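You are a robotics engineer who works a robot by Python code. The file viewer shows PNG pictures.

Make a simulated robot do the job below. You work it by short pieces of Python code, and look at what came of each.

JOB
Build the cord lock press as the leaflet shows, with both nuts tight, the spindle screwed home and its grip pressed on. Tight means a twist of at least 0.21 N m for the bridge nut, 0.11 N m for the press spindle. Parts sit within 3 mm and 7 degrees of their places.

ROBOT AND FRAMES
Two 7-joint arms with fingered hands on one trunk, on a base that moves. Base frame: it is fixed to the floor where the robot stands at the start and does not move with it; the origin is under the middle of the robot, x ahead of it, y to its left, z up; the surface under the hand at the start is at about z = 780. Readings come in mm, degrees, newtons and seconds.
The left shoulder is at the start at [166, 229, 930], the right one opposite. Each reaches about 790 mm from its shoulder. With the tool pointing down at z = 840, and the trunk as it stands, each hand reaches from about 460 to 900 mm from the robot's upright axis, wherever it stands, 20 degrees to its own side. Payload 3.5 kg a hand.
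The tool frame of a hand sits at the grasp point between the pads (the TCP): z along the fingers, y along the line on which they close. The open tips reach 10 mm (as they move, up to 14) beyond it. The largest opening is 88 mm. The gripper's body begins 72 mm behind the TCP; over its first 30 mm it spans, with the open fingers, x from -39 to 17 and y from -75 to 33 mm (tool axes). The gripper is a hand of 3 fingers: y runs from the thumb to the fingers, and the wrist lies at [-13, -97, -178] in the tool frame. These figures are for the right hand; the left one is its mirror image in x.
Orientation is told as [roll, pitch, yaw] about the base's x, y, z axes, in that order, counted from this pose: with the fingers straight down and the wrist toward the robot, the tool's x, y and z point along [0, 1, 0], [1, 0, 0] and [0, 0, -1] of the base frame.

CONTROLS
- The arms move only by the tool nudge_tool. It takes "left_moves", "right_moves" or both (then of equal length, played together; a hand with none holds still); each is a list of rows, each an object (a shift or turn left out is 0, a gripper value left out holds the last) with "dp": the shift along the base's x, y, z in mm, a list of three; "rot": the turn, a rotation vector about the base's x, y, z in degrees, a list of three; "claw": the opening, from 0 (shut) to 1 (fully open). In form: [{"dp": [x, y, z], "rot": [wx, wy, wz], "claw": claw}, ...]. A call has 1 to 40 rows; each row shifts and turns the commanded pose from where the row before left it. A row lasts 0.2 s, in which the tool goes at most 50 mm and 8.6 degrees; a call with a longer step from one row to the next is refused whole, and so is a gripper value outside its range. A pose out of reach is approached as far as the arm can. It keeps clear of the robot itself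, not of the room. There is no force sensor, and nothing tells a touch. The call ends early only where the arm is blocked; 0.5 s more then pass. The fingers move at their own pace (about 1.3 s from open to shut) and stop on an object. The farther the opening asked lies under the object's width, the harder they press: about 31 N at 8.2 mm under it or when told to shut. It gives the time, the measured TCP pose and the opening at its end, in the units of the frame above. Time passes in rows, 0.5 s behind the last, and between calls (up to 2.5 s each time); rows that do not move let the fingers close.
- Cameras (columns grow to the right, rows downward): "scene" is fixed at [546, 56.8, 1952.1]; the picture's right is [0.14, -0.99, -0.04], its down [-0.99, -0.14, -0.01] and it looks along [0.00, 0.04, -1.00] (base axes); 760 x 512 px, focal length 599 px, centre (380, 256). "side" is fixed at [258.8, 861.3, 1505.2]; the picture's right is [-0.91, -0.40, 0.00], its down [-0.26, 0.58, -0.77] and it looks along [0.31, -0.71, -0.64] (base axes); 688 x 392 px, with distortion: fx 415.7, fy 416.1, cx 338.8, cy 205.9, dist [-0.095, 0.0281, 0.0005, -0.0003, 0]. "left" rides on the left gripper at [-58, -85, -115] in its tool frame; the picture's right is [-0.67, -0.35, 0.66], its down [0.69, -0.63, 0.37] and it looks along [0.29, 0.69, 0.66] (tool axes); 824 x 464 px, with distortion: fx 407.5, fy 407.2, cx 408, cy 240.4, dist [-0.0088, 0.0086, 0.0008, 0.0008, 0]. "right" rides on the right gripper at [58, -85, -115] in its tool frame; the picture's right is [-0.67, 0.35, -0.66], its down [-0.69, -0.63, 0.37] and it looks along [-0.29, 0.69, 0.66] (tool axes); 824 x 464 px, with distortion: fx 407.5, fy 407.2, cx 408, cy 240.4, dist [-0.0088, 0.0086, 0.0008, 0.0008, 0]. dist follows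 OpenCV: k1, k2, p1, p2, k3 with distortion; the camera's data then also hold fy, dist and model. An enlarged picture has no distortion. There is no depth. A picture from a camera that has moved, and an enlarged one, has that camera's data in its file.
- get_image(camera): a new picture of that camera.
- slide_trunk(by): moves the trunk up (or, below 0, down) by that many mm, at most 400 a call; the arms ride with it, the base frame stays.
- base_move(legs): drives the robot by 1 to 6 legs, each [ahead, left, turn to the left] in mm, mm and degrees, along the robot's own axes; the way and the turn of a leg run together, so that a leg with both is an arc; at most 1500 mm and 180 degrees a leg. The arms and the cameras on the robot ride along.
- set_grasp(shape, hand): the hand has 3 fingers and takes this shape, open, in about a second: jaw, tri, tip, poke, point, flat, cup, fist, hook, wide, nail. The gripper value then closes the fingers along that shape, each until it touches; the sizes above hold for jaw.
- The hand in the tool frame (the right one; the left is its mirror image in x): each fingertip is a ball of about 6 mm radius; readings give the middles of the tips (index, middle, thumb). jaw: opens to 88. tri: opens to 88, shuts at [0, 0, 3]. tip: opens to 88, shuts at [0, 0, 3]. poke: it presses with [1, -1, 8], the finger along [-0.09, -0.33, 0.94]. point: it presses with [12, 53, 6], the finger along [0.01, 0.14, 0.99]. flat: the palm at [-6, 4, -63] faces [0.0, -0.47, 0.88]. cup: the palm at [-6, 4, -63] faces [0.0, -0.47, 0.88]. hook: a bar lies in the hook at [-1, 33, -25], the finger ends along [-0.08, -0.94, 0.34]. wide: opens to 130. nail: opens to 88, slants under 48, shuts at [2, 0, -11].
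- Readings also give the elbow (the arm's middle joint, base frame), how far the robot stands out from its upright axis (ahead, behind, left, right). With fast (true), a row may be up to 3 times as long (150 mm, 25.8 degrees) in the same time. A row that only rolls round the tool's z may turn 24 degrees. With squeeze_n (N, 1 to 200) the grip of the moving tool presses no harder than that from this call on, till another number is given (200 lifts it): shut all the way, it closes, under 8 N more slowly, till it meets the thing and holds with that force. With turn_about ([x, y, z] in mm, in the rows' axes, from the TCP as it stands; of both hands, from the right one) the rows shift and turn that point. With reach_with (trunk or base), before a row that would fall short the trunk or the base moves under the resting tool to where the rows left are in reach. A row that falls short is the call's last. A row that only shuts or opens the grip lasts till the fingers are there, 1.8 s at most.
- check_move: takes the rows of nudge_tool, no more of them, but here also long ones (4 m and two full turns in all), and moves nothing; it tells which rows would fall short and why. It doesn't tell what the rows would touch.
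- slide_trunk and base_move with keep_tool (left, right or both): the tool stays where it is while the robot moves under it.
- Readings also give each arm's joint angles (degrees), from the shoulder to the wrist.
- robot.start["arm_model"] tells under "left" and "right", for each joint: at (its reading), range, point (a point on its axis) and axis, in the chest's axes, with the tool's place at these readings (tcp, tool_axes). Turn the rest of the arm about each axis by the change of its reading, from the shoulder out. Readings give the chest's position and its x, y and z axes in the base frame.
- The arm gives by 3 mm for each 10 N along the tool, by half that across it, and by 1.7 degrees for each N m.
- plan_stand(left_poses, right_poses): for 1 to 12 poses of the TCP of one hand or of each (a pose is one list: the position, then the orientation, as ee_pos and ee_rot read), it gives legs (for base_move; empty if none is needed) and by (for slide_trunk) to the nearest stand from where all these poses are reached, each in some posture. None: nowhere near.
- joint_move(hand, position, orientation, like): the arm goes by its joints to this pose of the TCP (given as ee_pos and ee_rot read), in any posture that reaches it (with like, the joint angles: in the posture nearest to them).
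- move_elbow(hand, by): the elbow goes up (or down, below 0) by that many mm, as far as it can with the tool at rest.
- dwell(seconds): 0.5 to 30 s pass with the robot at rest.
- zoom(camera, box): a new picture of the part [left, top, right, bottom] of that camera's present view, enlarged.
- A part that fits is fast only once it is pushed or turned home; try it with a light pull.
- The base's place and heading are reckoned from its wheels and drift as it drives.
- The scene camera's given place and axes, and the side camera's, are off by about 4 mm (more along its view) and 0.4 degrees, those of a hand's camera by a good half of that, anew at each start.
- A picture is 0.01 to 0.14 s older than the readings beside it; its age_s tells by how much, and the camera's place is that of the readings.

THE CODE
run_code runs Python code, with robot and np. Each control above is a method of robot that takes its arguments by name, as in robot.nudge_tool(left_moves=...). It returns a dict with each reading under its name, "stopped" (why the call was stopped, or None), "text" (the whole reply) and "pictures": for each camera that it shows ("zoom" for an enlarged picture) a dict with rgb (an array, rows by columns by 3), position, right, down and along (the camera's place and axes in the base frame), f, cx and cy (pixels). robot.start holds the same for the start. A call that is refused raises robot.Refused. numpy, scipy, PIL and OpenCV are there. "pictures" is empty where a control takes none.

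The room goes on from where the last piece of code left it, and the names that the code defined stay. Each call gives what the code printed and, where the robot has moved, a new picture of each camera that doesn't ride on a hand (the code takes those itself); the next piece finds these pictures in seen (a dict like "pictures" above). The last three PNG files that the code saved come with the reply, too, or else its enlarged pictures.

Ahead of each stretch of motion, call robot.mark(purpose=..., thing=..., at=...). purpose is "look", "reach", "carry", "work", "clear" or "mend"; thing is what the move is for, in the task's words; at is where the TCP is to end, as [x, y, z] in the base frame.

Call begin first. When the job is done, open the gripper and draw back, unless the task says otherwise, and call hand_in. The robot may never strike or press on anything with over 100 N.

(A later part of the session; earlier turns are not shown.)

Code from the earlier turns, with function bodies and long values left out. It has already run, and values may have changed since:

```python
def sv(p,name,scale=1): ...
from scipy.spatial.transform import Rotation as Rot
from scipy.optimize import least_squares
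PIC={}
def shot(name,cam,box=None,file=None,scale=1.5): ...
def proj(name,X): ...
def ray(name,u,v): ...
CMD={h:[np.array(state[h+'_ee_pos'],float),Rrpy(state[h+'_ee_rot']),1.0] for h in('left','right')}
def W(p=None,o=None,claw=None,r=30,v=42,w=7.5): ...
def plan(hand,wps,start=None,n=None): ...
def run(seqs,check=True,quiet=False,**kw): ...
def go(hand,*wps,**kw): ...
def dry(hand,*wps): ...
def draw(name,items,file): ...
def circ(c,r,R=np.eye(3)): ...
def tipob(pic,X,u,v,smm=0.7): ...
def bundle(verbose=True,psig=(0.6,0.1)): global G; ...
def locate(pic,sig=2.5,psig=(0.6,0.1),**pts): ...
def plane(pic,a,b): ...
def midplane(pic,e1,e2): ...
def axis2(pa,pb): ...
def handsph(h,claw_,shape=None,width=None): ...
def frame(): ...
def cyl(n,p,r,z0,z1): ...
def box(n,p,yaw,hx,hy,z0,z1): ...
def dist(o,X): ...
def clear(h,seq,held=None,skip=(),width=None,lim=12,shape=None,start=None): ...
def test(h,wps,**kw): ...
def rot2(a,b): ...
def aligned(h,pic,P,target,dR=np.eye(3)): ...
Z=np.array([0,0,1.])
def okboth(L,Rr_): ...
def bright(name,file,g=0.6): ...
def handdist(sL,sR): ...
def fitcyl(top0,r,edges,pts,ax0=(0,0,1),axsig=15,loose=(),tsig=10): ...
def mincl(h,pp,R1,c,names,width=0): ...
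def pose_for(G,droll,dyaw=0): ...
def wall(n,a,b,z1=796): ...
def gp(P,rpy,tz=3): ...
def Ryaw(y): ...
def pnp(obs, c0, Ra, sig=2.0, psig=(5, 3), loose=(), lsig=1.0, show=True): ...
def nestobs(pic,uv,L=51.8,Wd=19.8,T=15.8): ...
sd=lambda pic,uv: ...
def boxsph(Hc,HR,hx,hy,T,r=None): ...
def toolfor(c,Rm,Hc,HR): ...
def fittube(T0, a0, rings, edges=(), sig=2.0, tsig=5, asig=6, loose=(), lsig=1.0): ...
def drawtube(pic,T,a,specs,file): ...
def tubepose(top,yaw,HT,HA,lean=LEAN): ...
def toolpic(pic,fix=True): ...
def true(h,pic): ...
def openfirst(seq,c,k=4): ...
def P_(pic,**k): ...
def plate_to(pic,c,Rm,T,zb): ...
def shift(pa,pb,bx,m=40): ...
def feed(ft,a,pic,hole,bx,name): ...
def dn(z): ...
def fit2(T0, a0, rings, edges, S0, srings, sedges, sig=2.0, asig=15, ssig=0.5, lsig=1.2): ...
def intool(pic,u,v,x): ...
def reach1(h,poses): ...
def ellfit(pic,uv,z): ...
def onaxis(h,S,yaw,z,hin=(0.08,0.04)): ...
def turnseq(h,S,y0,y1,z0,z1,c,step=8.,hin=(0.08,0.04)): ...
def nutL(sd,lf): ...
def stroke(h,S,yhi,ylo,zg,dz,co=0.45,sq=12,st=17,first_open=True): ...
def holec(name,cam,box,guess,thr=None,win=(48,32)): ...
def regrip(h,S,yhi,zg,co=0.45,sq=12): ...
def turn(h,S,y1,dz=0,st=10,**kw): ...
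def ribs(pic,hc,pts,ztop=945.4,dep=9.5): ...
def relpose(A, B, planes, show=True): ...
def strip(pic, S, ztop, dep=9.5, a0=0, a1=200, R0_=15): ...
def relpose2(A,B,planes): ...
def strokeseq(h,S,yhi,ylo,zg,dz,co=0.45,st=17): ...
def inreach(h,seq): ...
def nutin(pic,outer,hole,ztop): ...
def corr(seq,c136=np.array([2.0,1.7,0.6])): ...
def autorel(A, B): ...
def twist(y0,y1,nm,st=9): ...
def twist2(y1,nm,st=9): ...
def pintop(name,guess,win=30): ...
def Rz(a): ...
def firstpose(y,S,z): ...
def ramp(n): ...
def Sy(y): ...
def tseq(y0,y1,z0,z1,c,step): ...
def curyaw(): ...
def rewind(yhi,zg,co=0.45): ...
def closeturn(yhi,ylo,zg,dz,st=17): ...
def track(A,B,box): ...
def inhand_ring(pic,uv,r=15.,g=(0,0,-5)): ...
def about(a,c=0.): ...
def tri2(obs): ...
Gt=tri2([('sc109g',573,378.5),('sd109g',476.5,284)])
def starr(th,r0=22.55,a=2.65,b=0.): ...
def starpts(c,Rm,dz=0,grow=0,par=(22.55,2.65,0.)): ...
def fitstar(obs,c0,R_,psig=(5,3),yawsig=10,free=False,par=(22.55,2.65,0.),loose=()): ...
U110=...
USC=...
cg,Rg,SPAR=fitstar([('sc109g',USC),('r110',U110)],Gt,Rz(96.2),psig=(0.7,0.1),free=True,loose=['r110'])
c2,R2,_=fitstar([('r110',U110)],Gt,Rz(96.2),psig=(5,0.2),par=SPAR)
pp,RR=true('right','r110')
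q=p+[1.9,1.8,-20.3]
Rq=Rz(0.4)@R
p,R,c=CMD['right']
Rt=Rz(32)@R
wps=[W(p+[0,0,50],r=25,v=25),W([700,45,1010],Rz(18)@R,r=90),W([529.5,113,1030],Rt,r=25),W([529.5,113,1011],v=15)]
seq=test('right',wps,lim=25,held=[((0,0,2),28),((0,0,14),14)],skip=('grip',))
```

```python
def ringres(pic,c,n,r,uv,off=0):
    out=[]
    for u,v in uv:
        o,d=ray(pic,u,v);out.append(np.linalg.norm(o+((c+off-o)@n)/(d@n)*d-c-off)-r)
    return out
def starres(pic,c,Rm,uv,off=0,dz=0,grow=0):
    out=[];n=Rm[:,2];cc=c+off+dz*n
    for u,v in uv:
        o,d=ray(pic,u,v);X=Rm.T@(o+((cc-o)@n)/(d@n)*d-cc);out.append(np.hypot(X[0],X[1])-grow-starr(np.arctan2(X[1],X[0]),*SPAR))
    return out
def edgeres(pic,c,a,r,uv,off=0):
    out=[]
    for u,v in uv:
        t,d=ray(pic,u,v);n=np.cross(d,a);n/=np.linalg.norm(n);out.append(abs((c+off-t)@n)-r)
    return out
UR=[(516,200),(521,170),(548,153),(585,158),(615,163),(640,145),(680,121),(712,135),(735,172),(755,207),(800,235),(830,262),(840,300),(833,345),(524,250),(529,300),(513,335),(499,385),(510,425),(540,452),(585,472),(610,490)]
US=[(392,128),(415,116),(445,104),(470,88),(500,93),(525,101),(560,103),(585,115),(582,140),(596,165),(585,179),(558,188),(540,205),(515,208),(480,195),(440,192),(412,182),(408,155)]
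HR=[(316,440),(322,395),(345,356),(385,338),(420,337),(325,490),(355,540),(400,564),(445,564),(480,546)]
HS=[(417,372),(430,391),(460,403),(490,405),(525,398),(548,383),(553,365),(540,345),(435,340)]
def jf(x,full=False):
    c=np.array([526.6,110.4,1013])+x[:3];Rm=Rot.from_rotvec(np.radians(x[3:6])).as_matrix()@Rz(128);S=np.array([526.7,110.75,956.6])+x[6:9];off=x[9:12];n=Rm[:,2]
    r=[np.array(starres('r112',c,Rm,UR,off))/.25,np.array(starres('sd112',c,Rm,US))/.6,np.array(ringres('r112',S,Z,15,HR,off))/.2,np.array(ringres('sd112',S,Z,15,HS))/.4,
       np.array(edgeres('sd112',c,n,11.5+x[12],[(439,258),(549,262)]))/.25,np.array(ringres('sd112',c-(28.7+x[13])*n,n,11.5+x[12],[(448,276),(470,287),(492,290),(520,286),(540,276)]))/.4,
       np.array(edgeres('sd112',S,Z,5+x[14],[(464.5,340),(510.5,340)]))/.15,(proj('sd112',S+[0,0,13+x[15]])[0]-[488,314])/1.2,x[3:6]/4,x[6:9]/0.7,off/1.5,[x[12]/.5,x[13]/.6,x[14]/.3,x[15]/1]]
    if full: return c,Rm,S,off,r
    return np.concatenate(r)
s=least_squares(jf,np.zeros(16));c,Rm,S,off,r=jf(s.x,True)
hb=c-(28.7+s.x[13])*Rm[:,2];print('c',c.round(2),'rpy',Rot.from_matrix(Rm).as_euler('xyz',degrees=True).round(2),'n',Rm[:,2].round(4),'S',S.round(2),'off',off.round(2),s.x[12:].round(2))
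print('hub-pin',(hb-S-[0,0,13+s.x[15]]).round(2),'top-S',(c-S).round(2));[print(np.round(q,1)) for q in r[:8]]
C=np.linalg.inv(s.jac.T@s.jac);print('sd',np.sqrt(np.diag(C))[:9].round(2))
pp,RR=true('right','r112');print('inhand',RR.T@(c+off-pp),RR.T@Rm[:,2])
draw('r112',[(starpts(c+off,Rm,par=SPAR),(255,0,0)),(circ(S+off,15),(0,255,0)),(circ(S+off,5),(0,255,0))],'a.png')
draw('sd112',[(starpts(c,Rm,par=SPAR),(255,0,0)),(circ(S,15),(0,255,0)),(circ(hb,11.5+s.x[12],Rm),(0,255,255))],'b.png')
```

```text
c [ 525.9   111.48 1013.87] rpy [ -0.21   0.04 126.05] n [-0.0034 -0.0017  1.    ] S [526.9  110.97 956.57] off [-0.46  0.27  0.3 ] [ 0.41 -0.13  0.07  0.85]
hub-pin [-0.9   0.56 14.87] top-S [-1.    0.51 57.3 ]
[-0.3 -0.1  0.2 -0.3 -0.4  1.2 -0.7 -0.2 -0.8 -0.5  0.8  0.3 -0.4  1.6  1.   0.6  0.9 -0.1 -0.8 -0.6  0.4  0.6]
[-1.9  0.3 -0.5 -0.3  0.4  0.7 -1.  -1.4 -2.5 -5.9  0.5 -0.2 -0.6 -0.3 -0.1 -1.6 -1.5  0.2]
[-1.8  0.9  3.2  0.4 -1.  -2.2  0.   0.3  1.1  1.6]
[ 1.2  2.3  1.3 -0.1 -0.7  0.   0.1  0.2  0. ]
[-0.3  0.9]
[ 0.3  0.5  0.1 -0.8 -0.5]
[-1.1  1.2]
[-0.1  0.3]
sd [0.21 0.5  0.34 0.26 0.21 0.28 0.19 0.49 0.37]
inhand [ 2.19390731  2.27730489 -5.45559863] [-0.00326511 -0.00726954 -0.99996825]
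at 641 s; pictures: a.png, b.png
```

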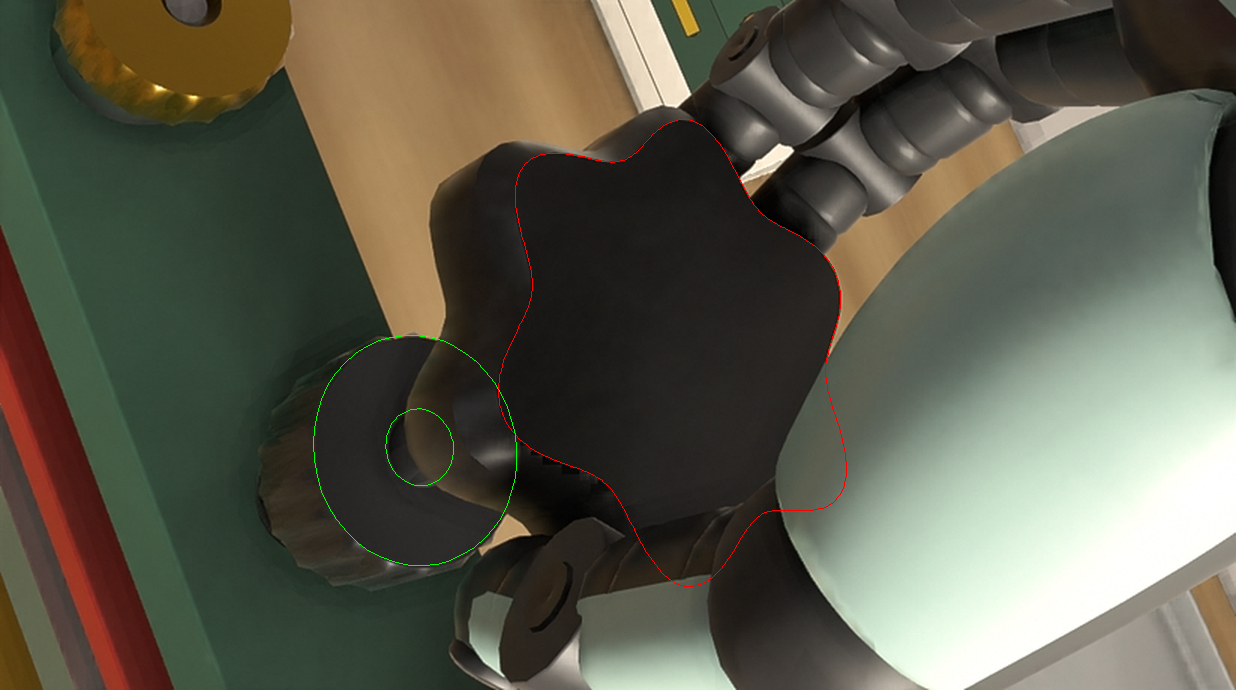

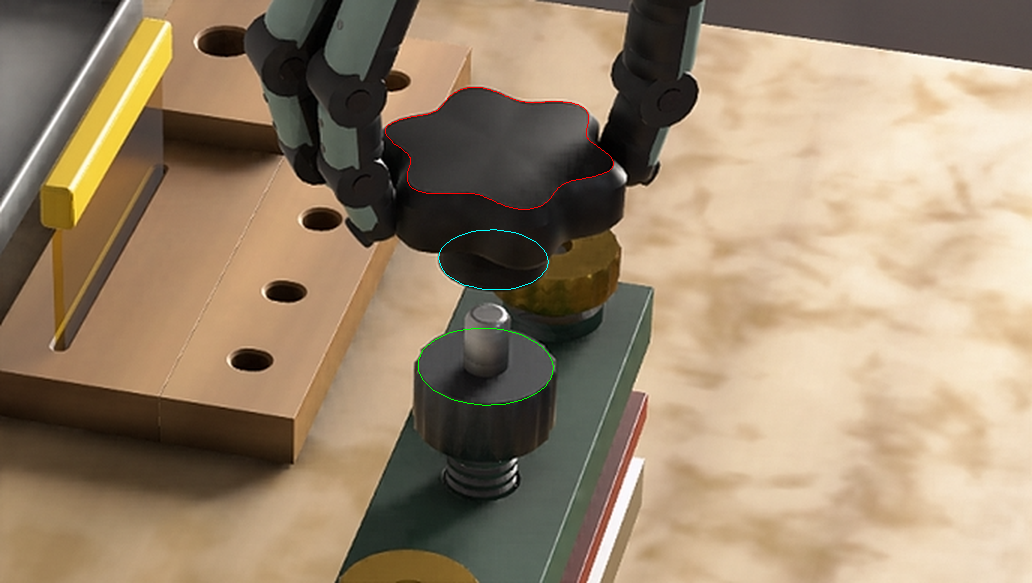

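```python
p,R,c=CMD['right'];Rq=Rz(2)@R;q=p+[1.0,-0.5,0]
go('right',W(q+[0,0,-8],Rq,r=3,v=6),W(q+[0,0,-18.9],v=3.5),squeeze_n=31)
shot('r113','right',[250,210,500,410],'a.png');shot('sd113','side',[338,136,394,192],'b.png')
print(track('sd112','sd113',(400,150,560,290)), proj('sd112',np.array([[525.9,111.5,1013.9],[526.9,111,995]])))
```

```text
right t 642.3 pos [527.3 109.2 990.4] rot [-0.2, 0.3, 39.9] err [-3.2 -3.3 -1.7] [-0.3  0.1 -0.8] w 38.2 tips [[8.3, 29.0, 3.9], [-7.6, 27.7, 3.2], [0.2, -27.8, 1.7]]
(np.float64(-9.6), np.float64(72.2), 0.88) [[498.83310581 146.99523853]
 [491.99515151 219.77542388]]
at 642 s; pictures: scene, side, a.png, b.png
```

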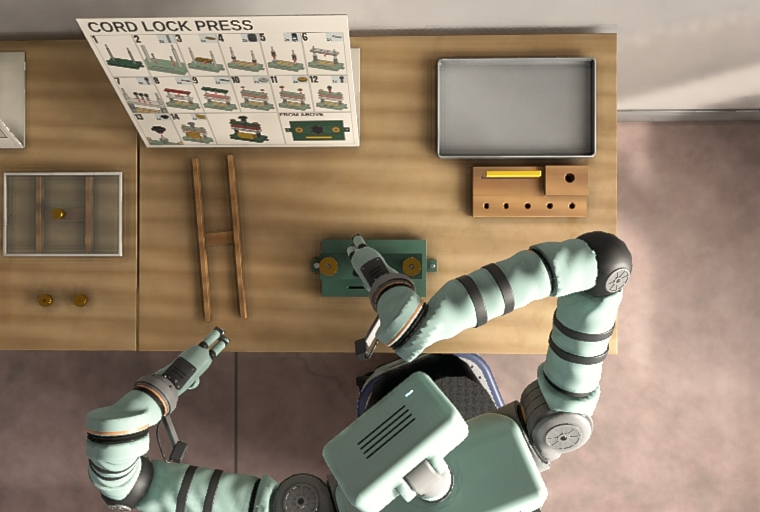

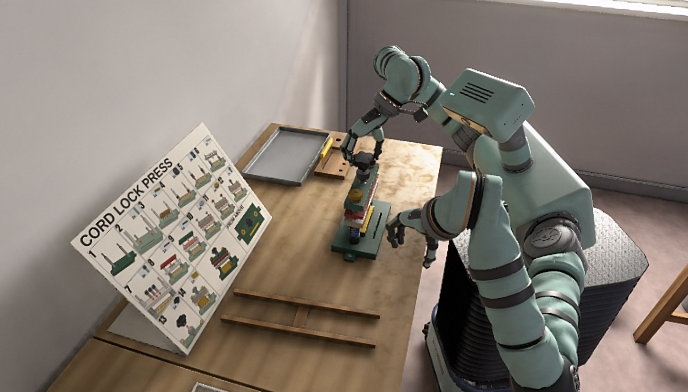

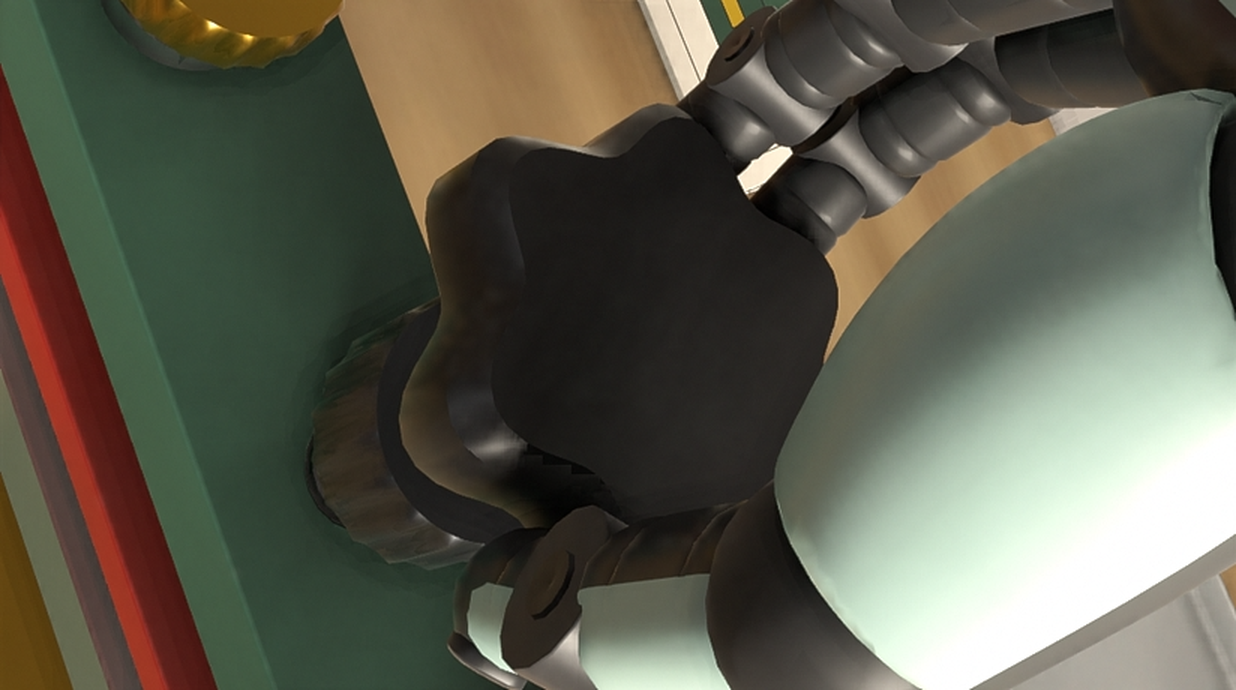

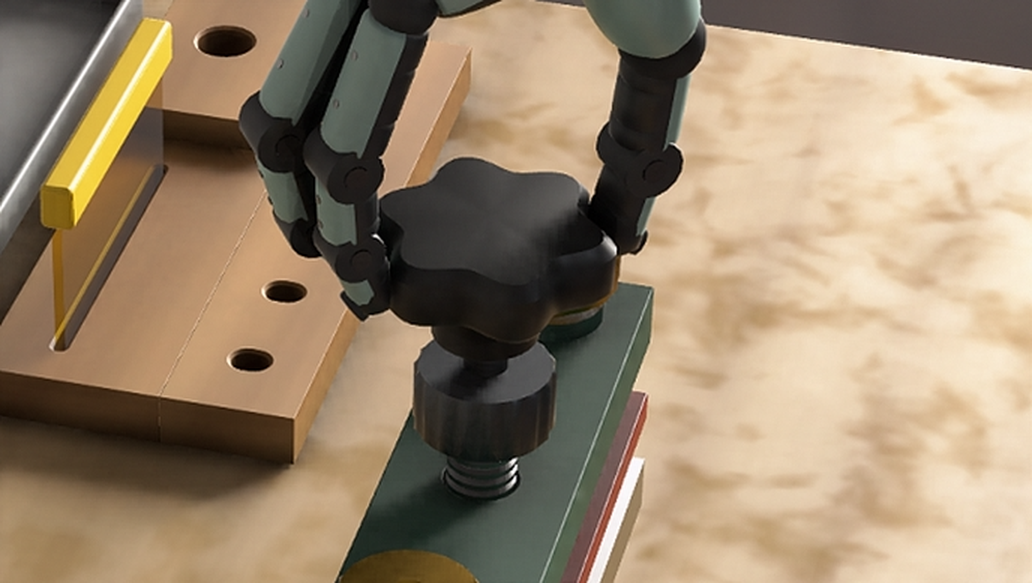

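```python
p,R,c=CMD['right']
robot.mark(purpose='work',thing='grip',at=[527,110,979])
go('right',W(p+[0,0,-11],v=2.5),squeeze_n=31)
shot('r114','right',[250,210,500,410],'a.png');shot('sd114','side',[338,136,394,192],'b.png')
print(track('sd113','sd114',(400,160,560,300)))
```

```text
right t 644.1 pos [527.4 108.3 980.1] rot [-0.3, 0.0, 40.2] err [-3.1 -4.2 -1. ] [-0.2 -0.2 -0.5] w 37.8 tips [[8.3, 29.0, 3.9], [-7.7, 28.5, 2.3], [0.2, -27.8, 1.7]]
(np.float64(-0.7), np.float64(34.6), 0.97)
at 644 s; pictures: scene, side, a.png, b.png
```

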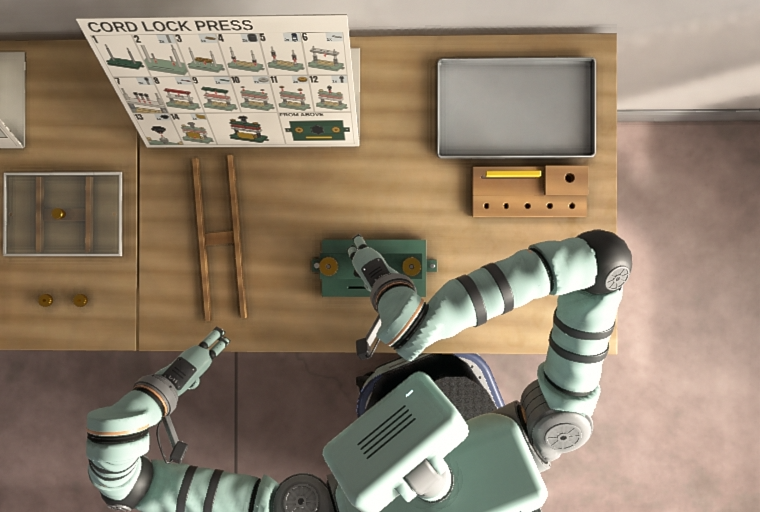

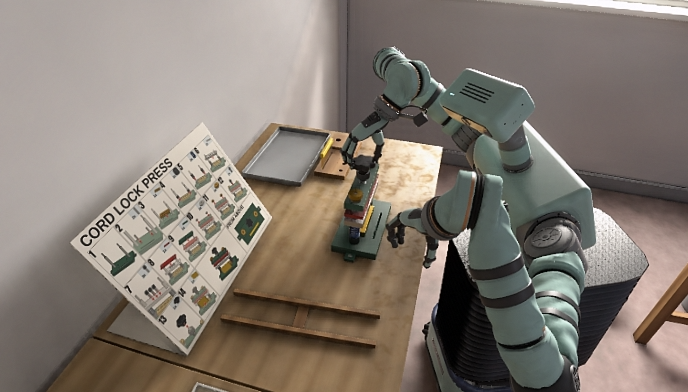

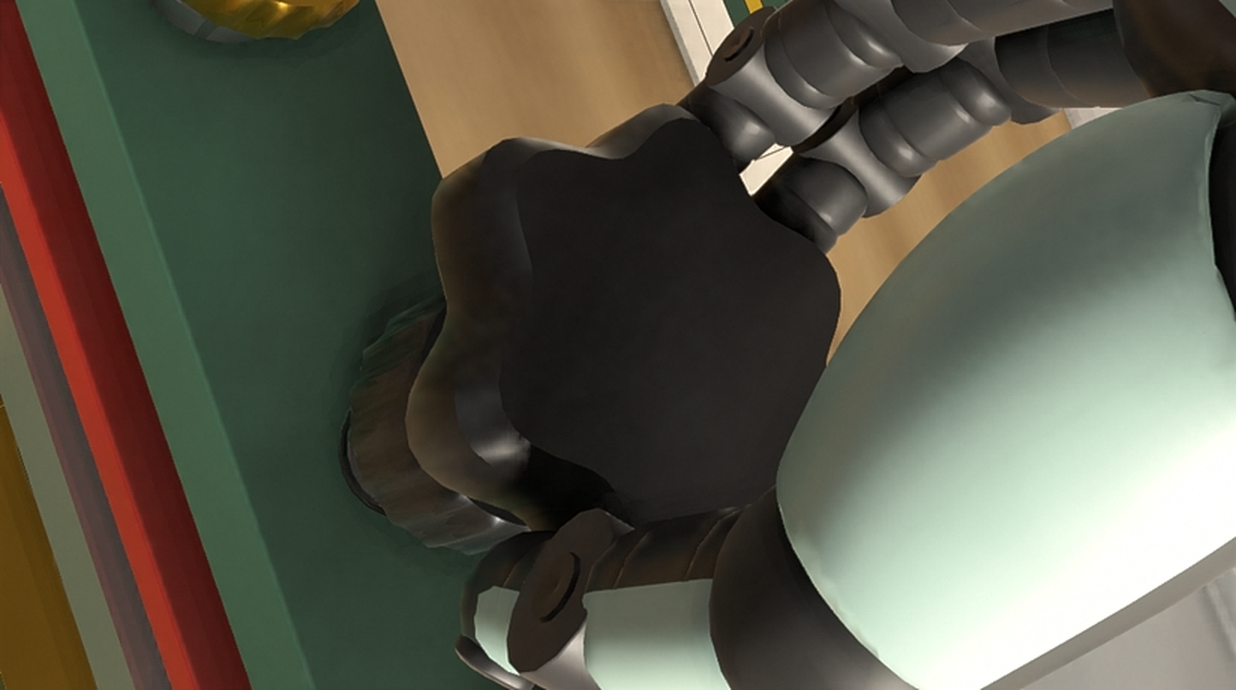

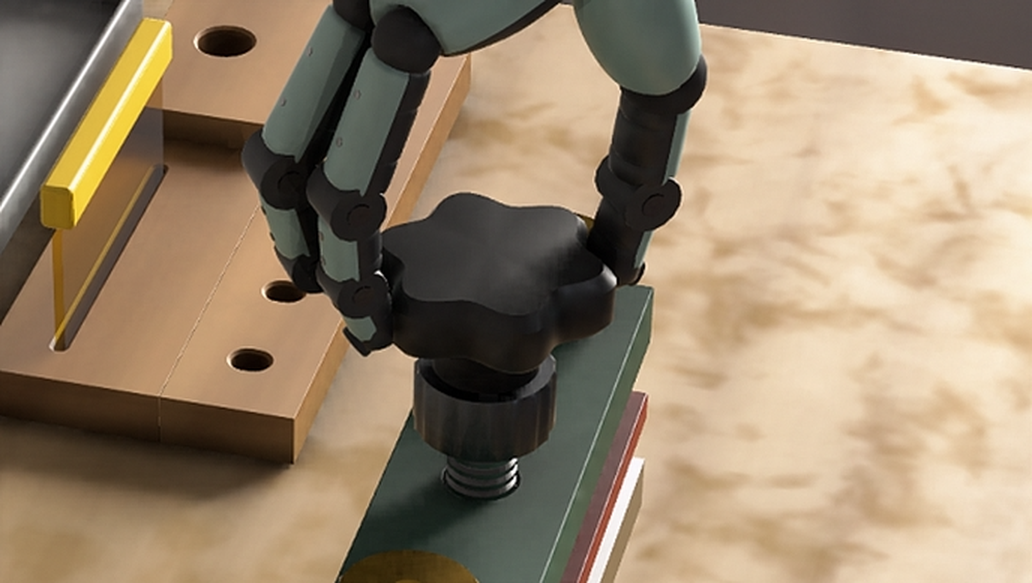

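```python
p,R,c=CMD['right']
go('right',W(p+[0,0,-6],v=2),squeeze_n=31)
shot('r115','right',[250,210,500,410],'a.png');shot('sd115','side',[338,136,394,192],'b.png')
print(track('sd114','sd115',(430,190,570,330)), track('sd114','sd115',(420,410,550,500)))
shot('sd115z','side',[354,166,376,182],'c.png')
```

```text
right t 645.2 pos [526.5 108.8 979.1] rot [0.0, 0.0, 40.2] err [-4.  -3.7  4. ] [ 0.   0.  -0.5] w 38.1 tips [[8.3, 29.0, 3.9], [-7.7, 28.5, 2.3], [0.2, -27.8, 1.7]]
(np.float64(-0.1), np.float64(-0.0), 1.0) (np.float64(-0.0), np.float64(0.0), 1.0)
at 645 s; pictures: scene, side, a.png, b.png, c.png
```

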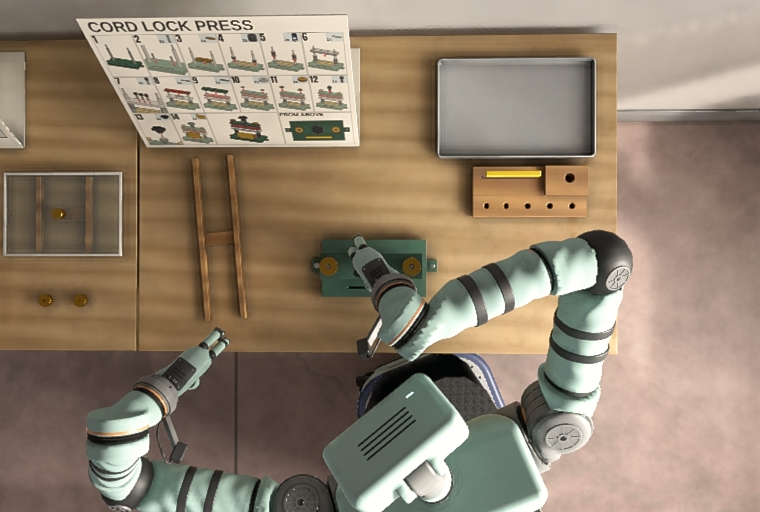

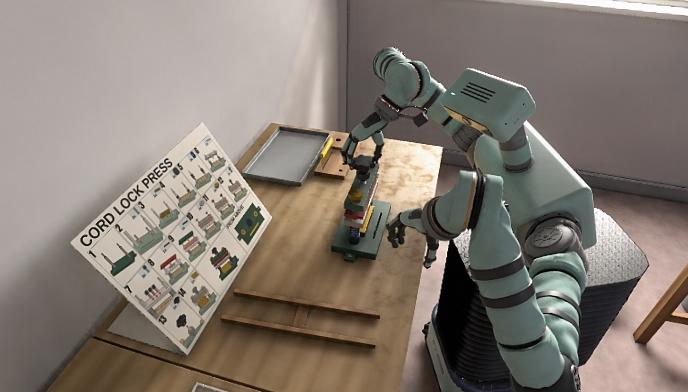

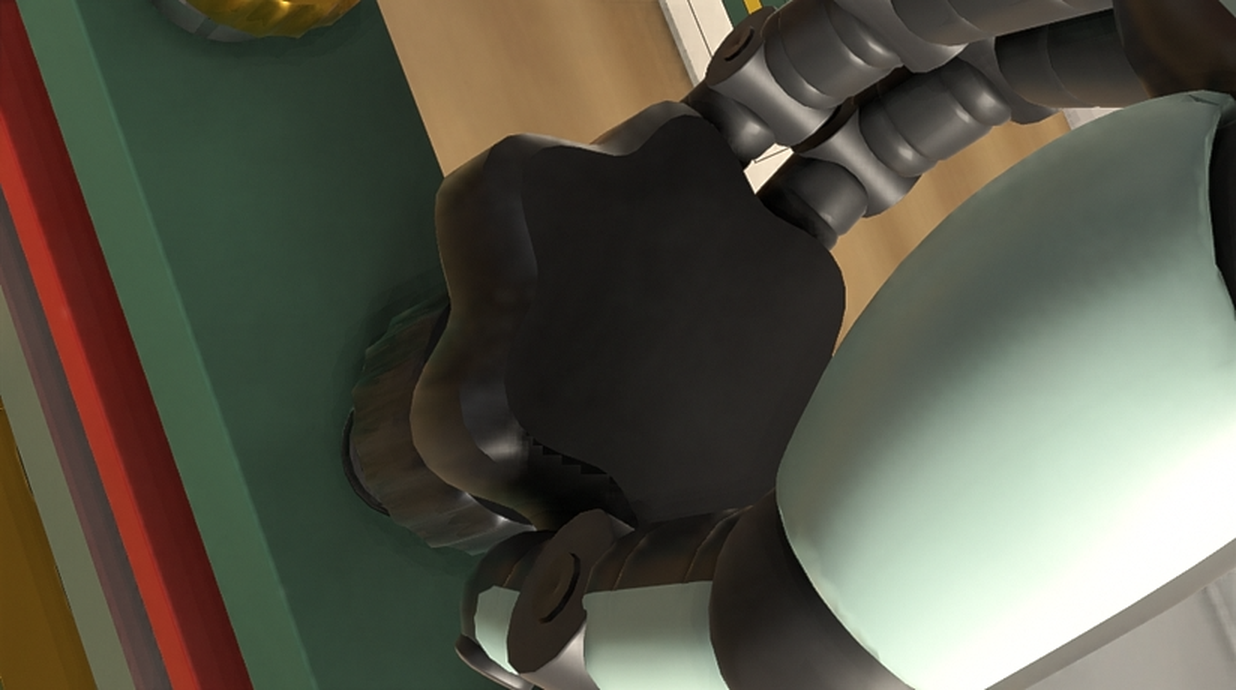

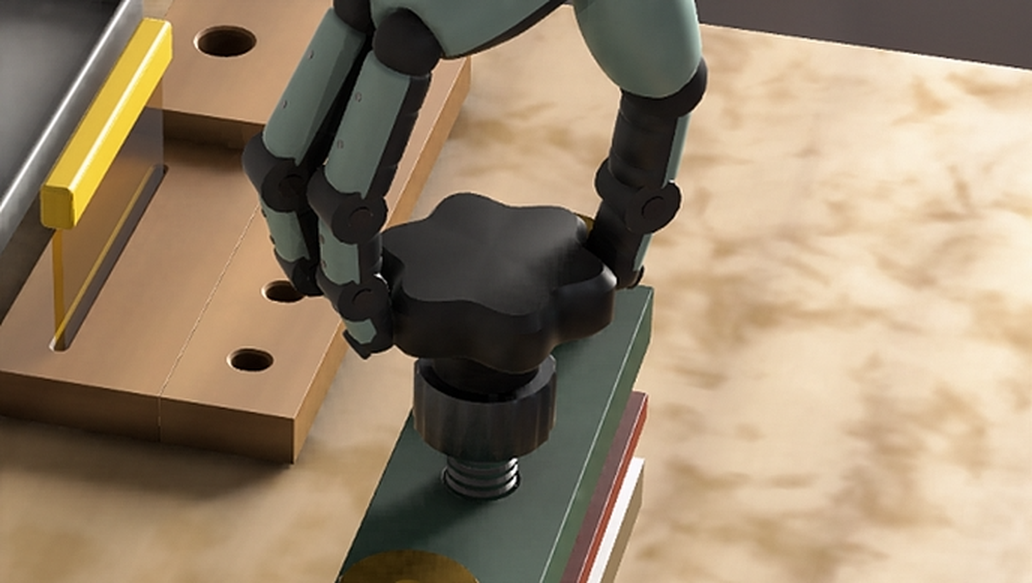

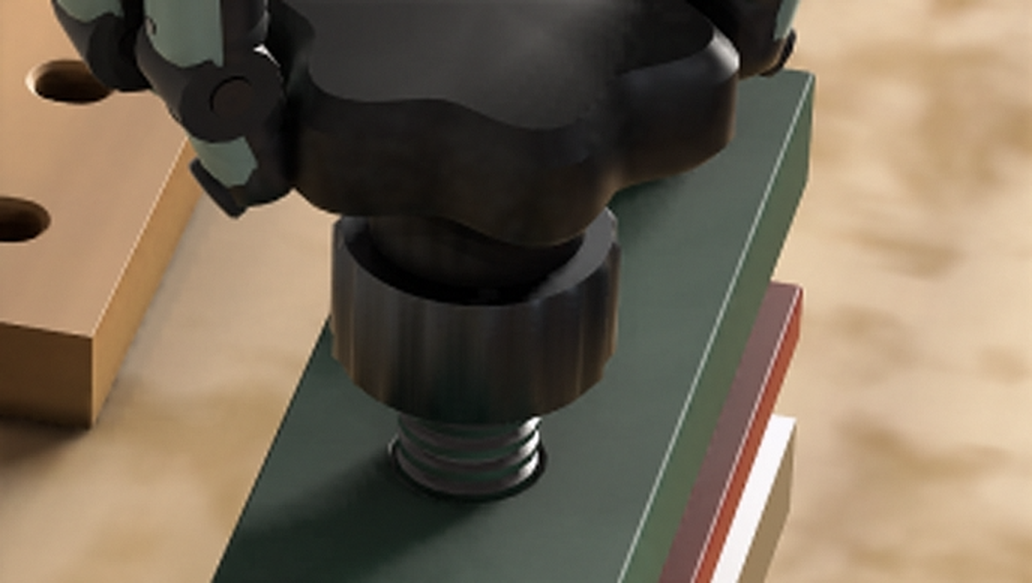

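```python
acc=[]
for i in range(6):
    shot('sd115y','side',[358,169,372,179]);acc.append(np.asarray(PIC['sd115y']['rgb']).astype(float))
im=np.mean(acc,0);im2=np.clip((im/110)**0.6*255,0,255).astype('uint8');PIC['sd115e']=dict(PIC['sd115y']);PIC['sd115e']['rgb']=im2
sv(PIC['sd115e'],'a.png',1.5)
Sx=S.copy()
draw('sd115e',[(circ(Sx,15),(0,255,0)),(circ(Sx,11.9),(0,255,255)),(circ(Sx+[0,0,1],11.9),(255,0,0))],'b.png')
```

```text
at 645 s; pictures: a.png, b.png
```

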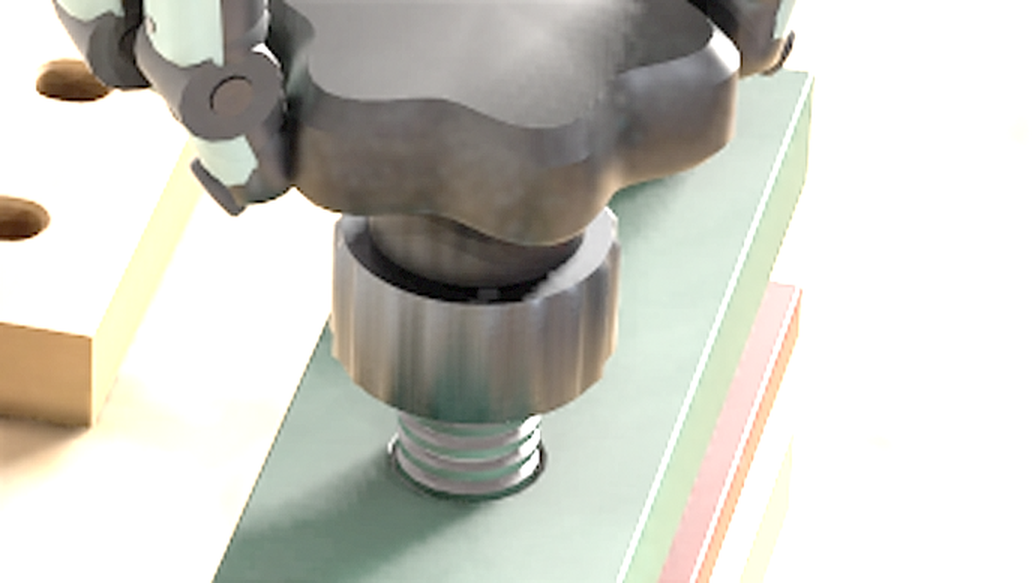

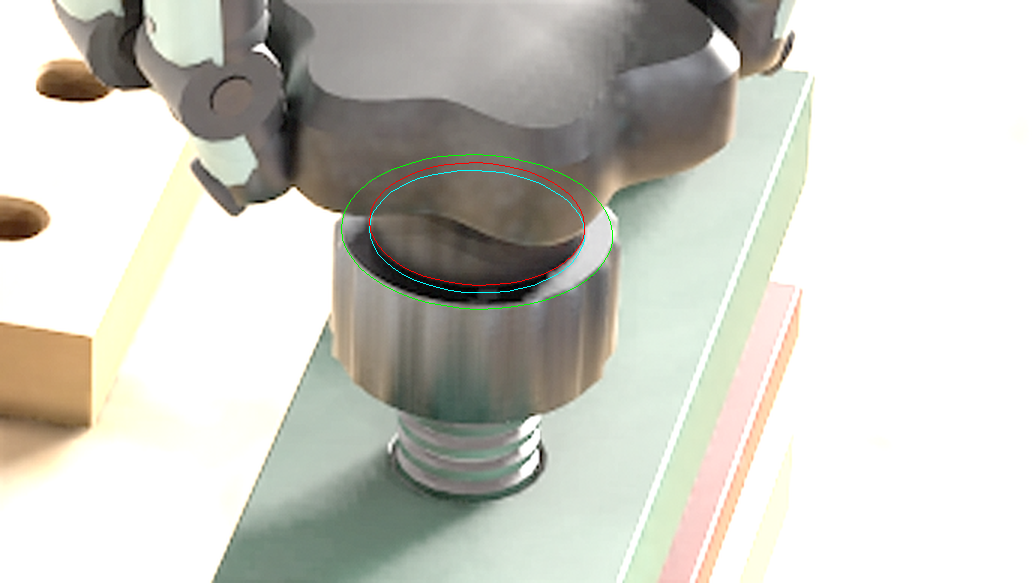

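```python
p,R,c=CMD['right']
go('right',W(p+[0,0,-5],v=2.5),squeeze_n=31)
shot('r116','right',[250,210,500,410],'a.png');shot('sd116','side',[338,136,394,192],'b.png')
print(track('sd114','sd116',(430,190,570,330)), track('sd114','sd116',(420,410,550,500)))
```

```text
right t 646.1 pos [526.3 109.3 978.7] rot [-0.1, -0.3, 40.2] err [-4.2 -3.2  8.6] [ 0.1 -0.3 -0.5] w 38.2 tips [[8.3, 29.0, 3.9], [-6.8, 28.2, 2.9], [-1.4, -28.4, 1.9]]
(np.float64(0.0), np.float64(0.1), 1.0) (np.float64(0.1), np.float64(0.1), 1.0)
at 646 s; pictures: scene, side, a.png, b.png
```

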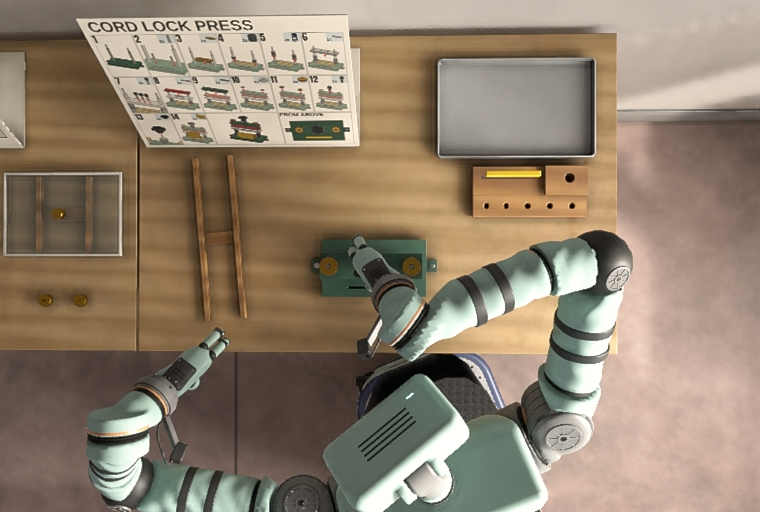

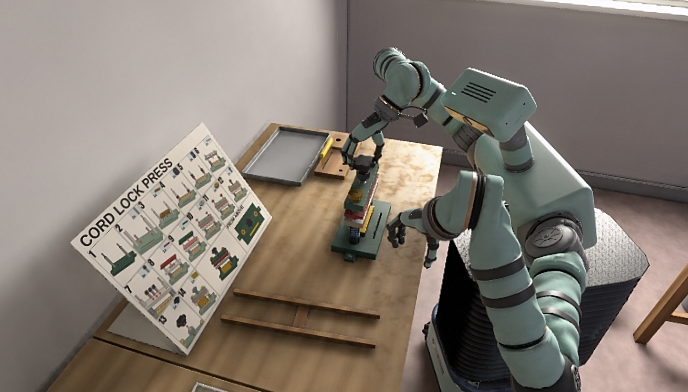

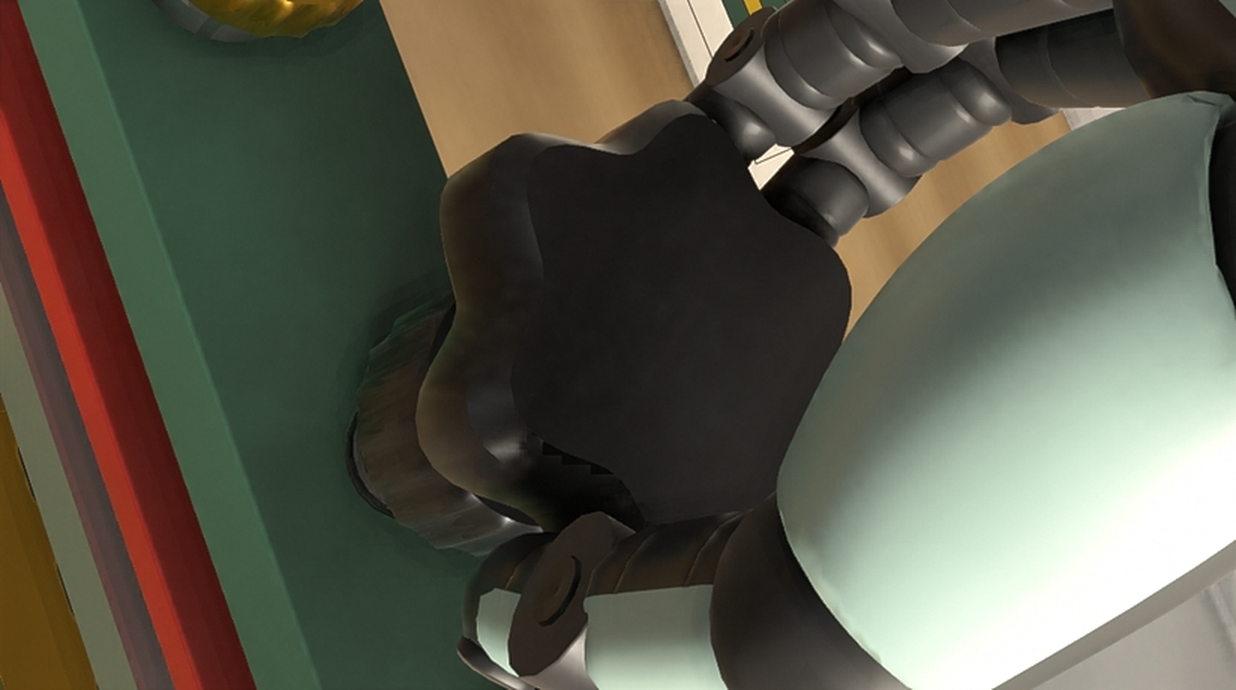

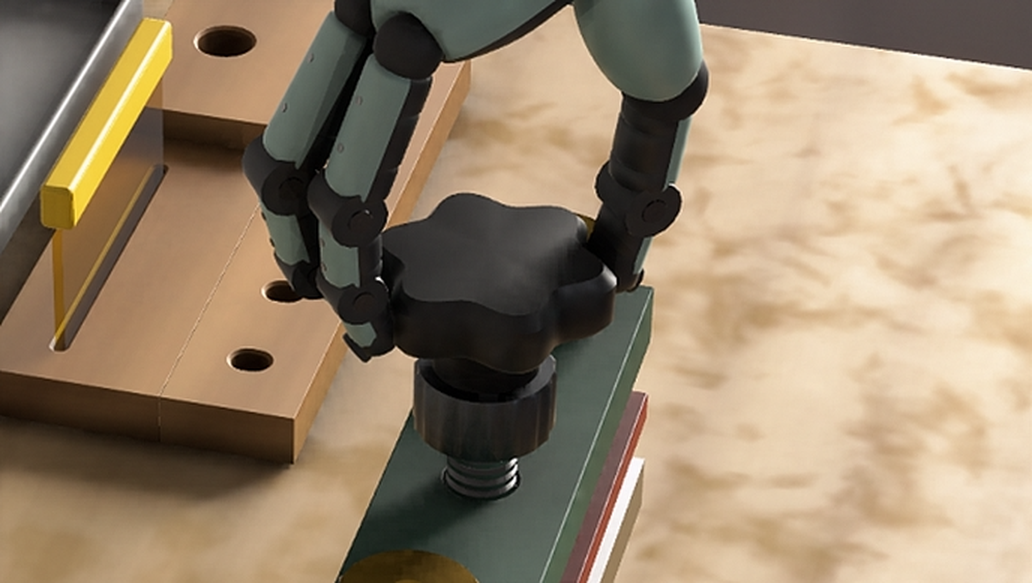

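```python
p,R,c=CMD['right'];print(p)
go('right',W([p[0],p[1],984.8],v=5),squeeze_n=31)
shot('r117','right',[250,210,500,410],'a.png');shot('sd117','side',[338,136,394,192],'b.png')
print(track('sd114','sd117',(430,190,570,330)), track('sd114','sd117',(420,410,550,500)))
shot('r117f','right')
```

```text
[530.5 112.5 970.1]
right t 647.4 pos [527.3 108.2 979.3] rot [-0.3, 0.3, 40.3] err [-3.2 -4.3 -5.5] [-0.4  0.  -0.4] w 37.8 tips [[8.3, 29.0, 3.9], [-6.8, 28.2, 2.9], [-0.1, -27.1, 1.8]]
(np.float64(-0.4), np.float64(-0.1), 1.0) (np.float64(-0.1), np.float64(-0.2), 0.99)
at 647 s; pictures: scene, side, a.png, b.png
```

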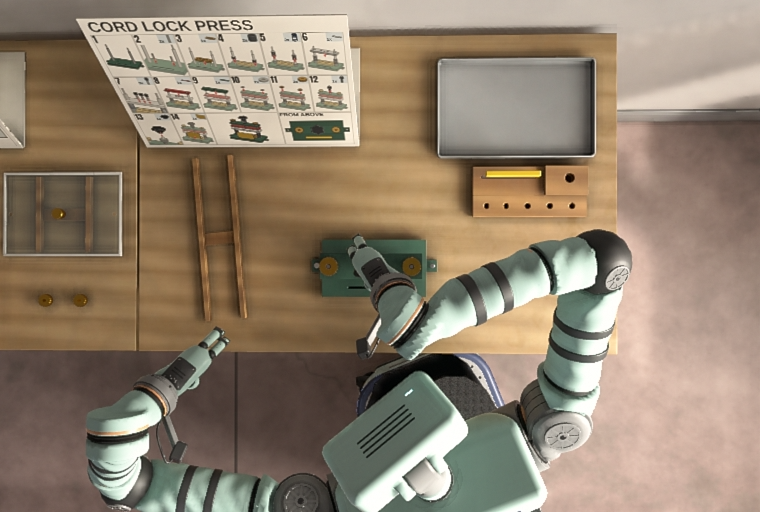

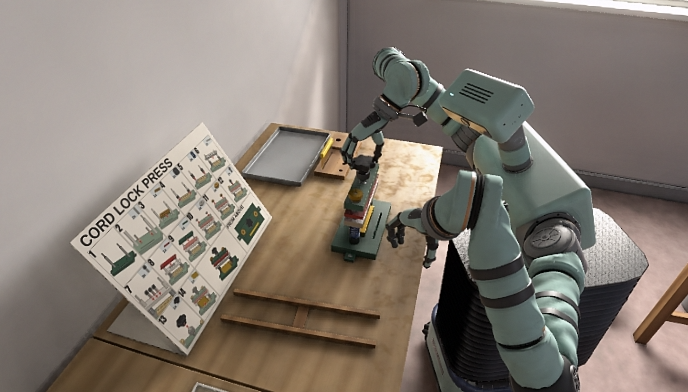

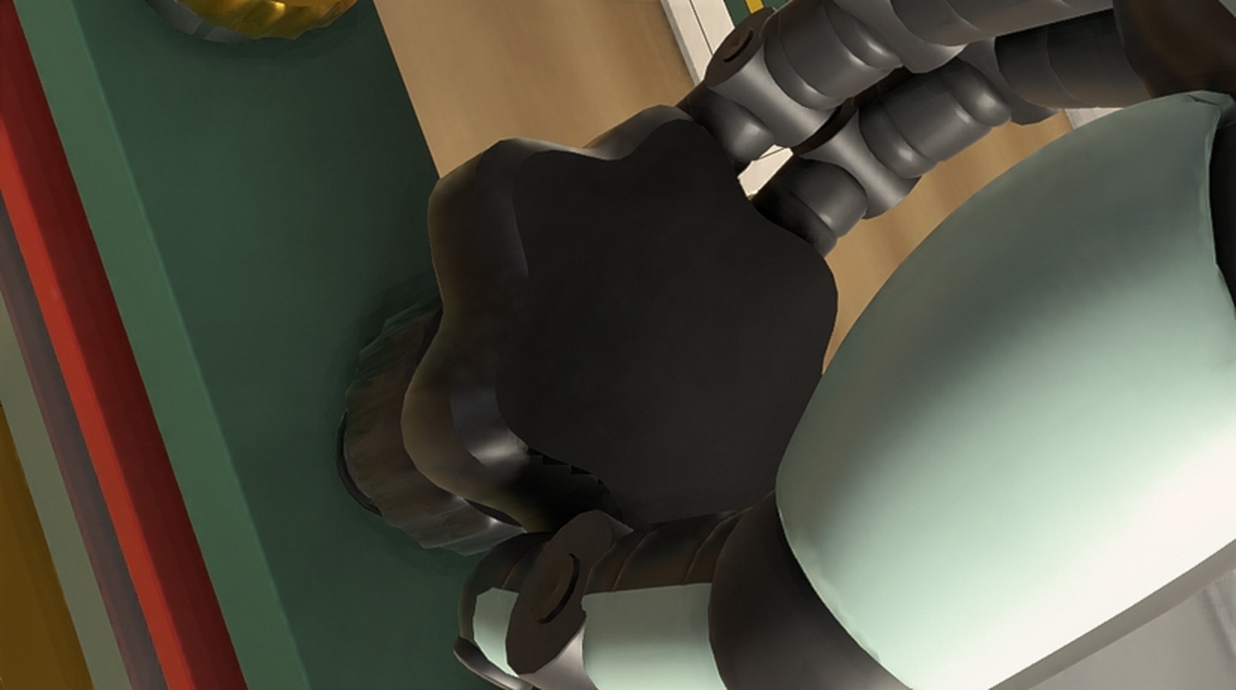

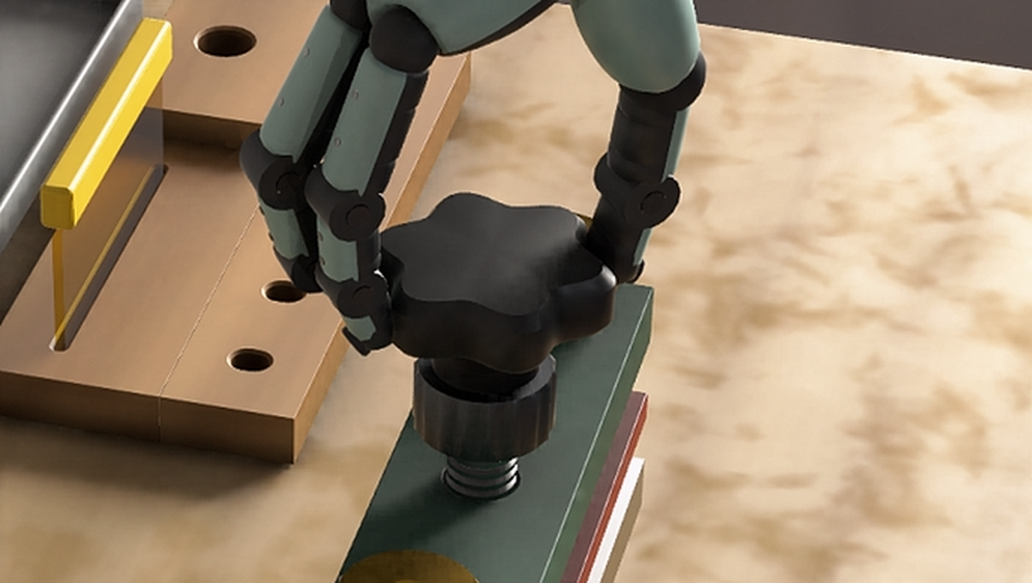

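```python
shot('sd118g','side',[308,128,348,172],'a.png')
shot('sc118g','scene',[476,158,552,196],'b.png')
sv(PIC['r96g'],'c.png',1.5)
```

```text
at 647 s; pictures: a.png, b.png, c.png
```

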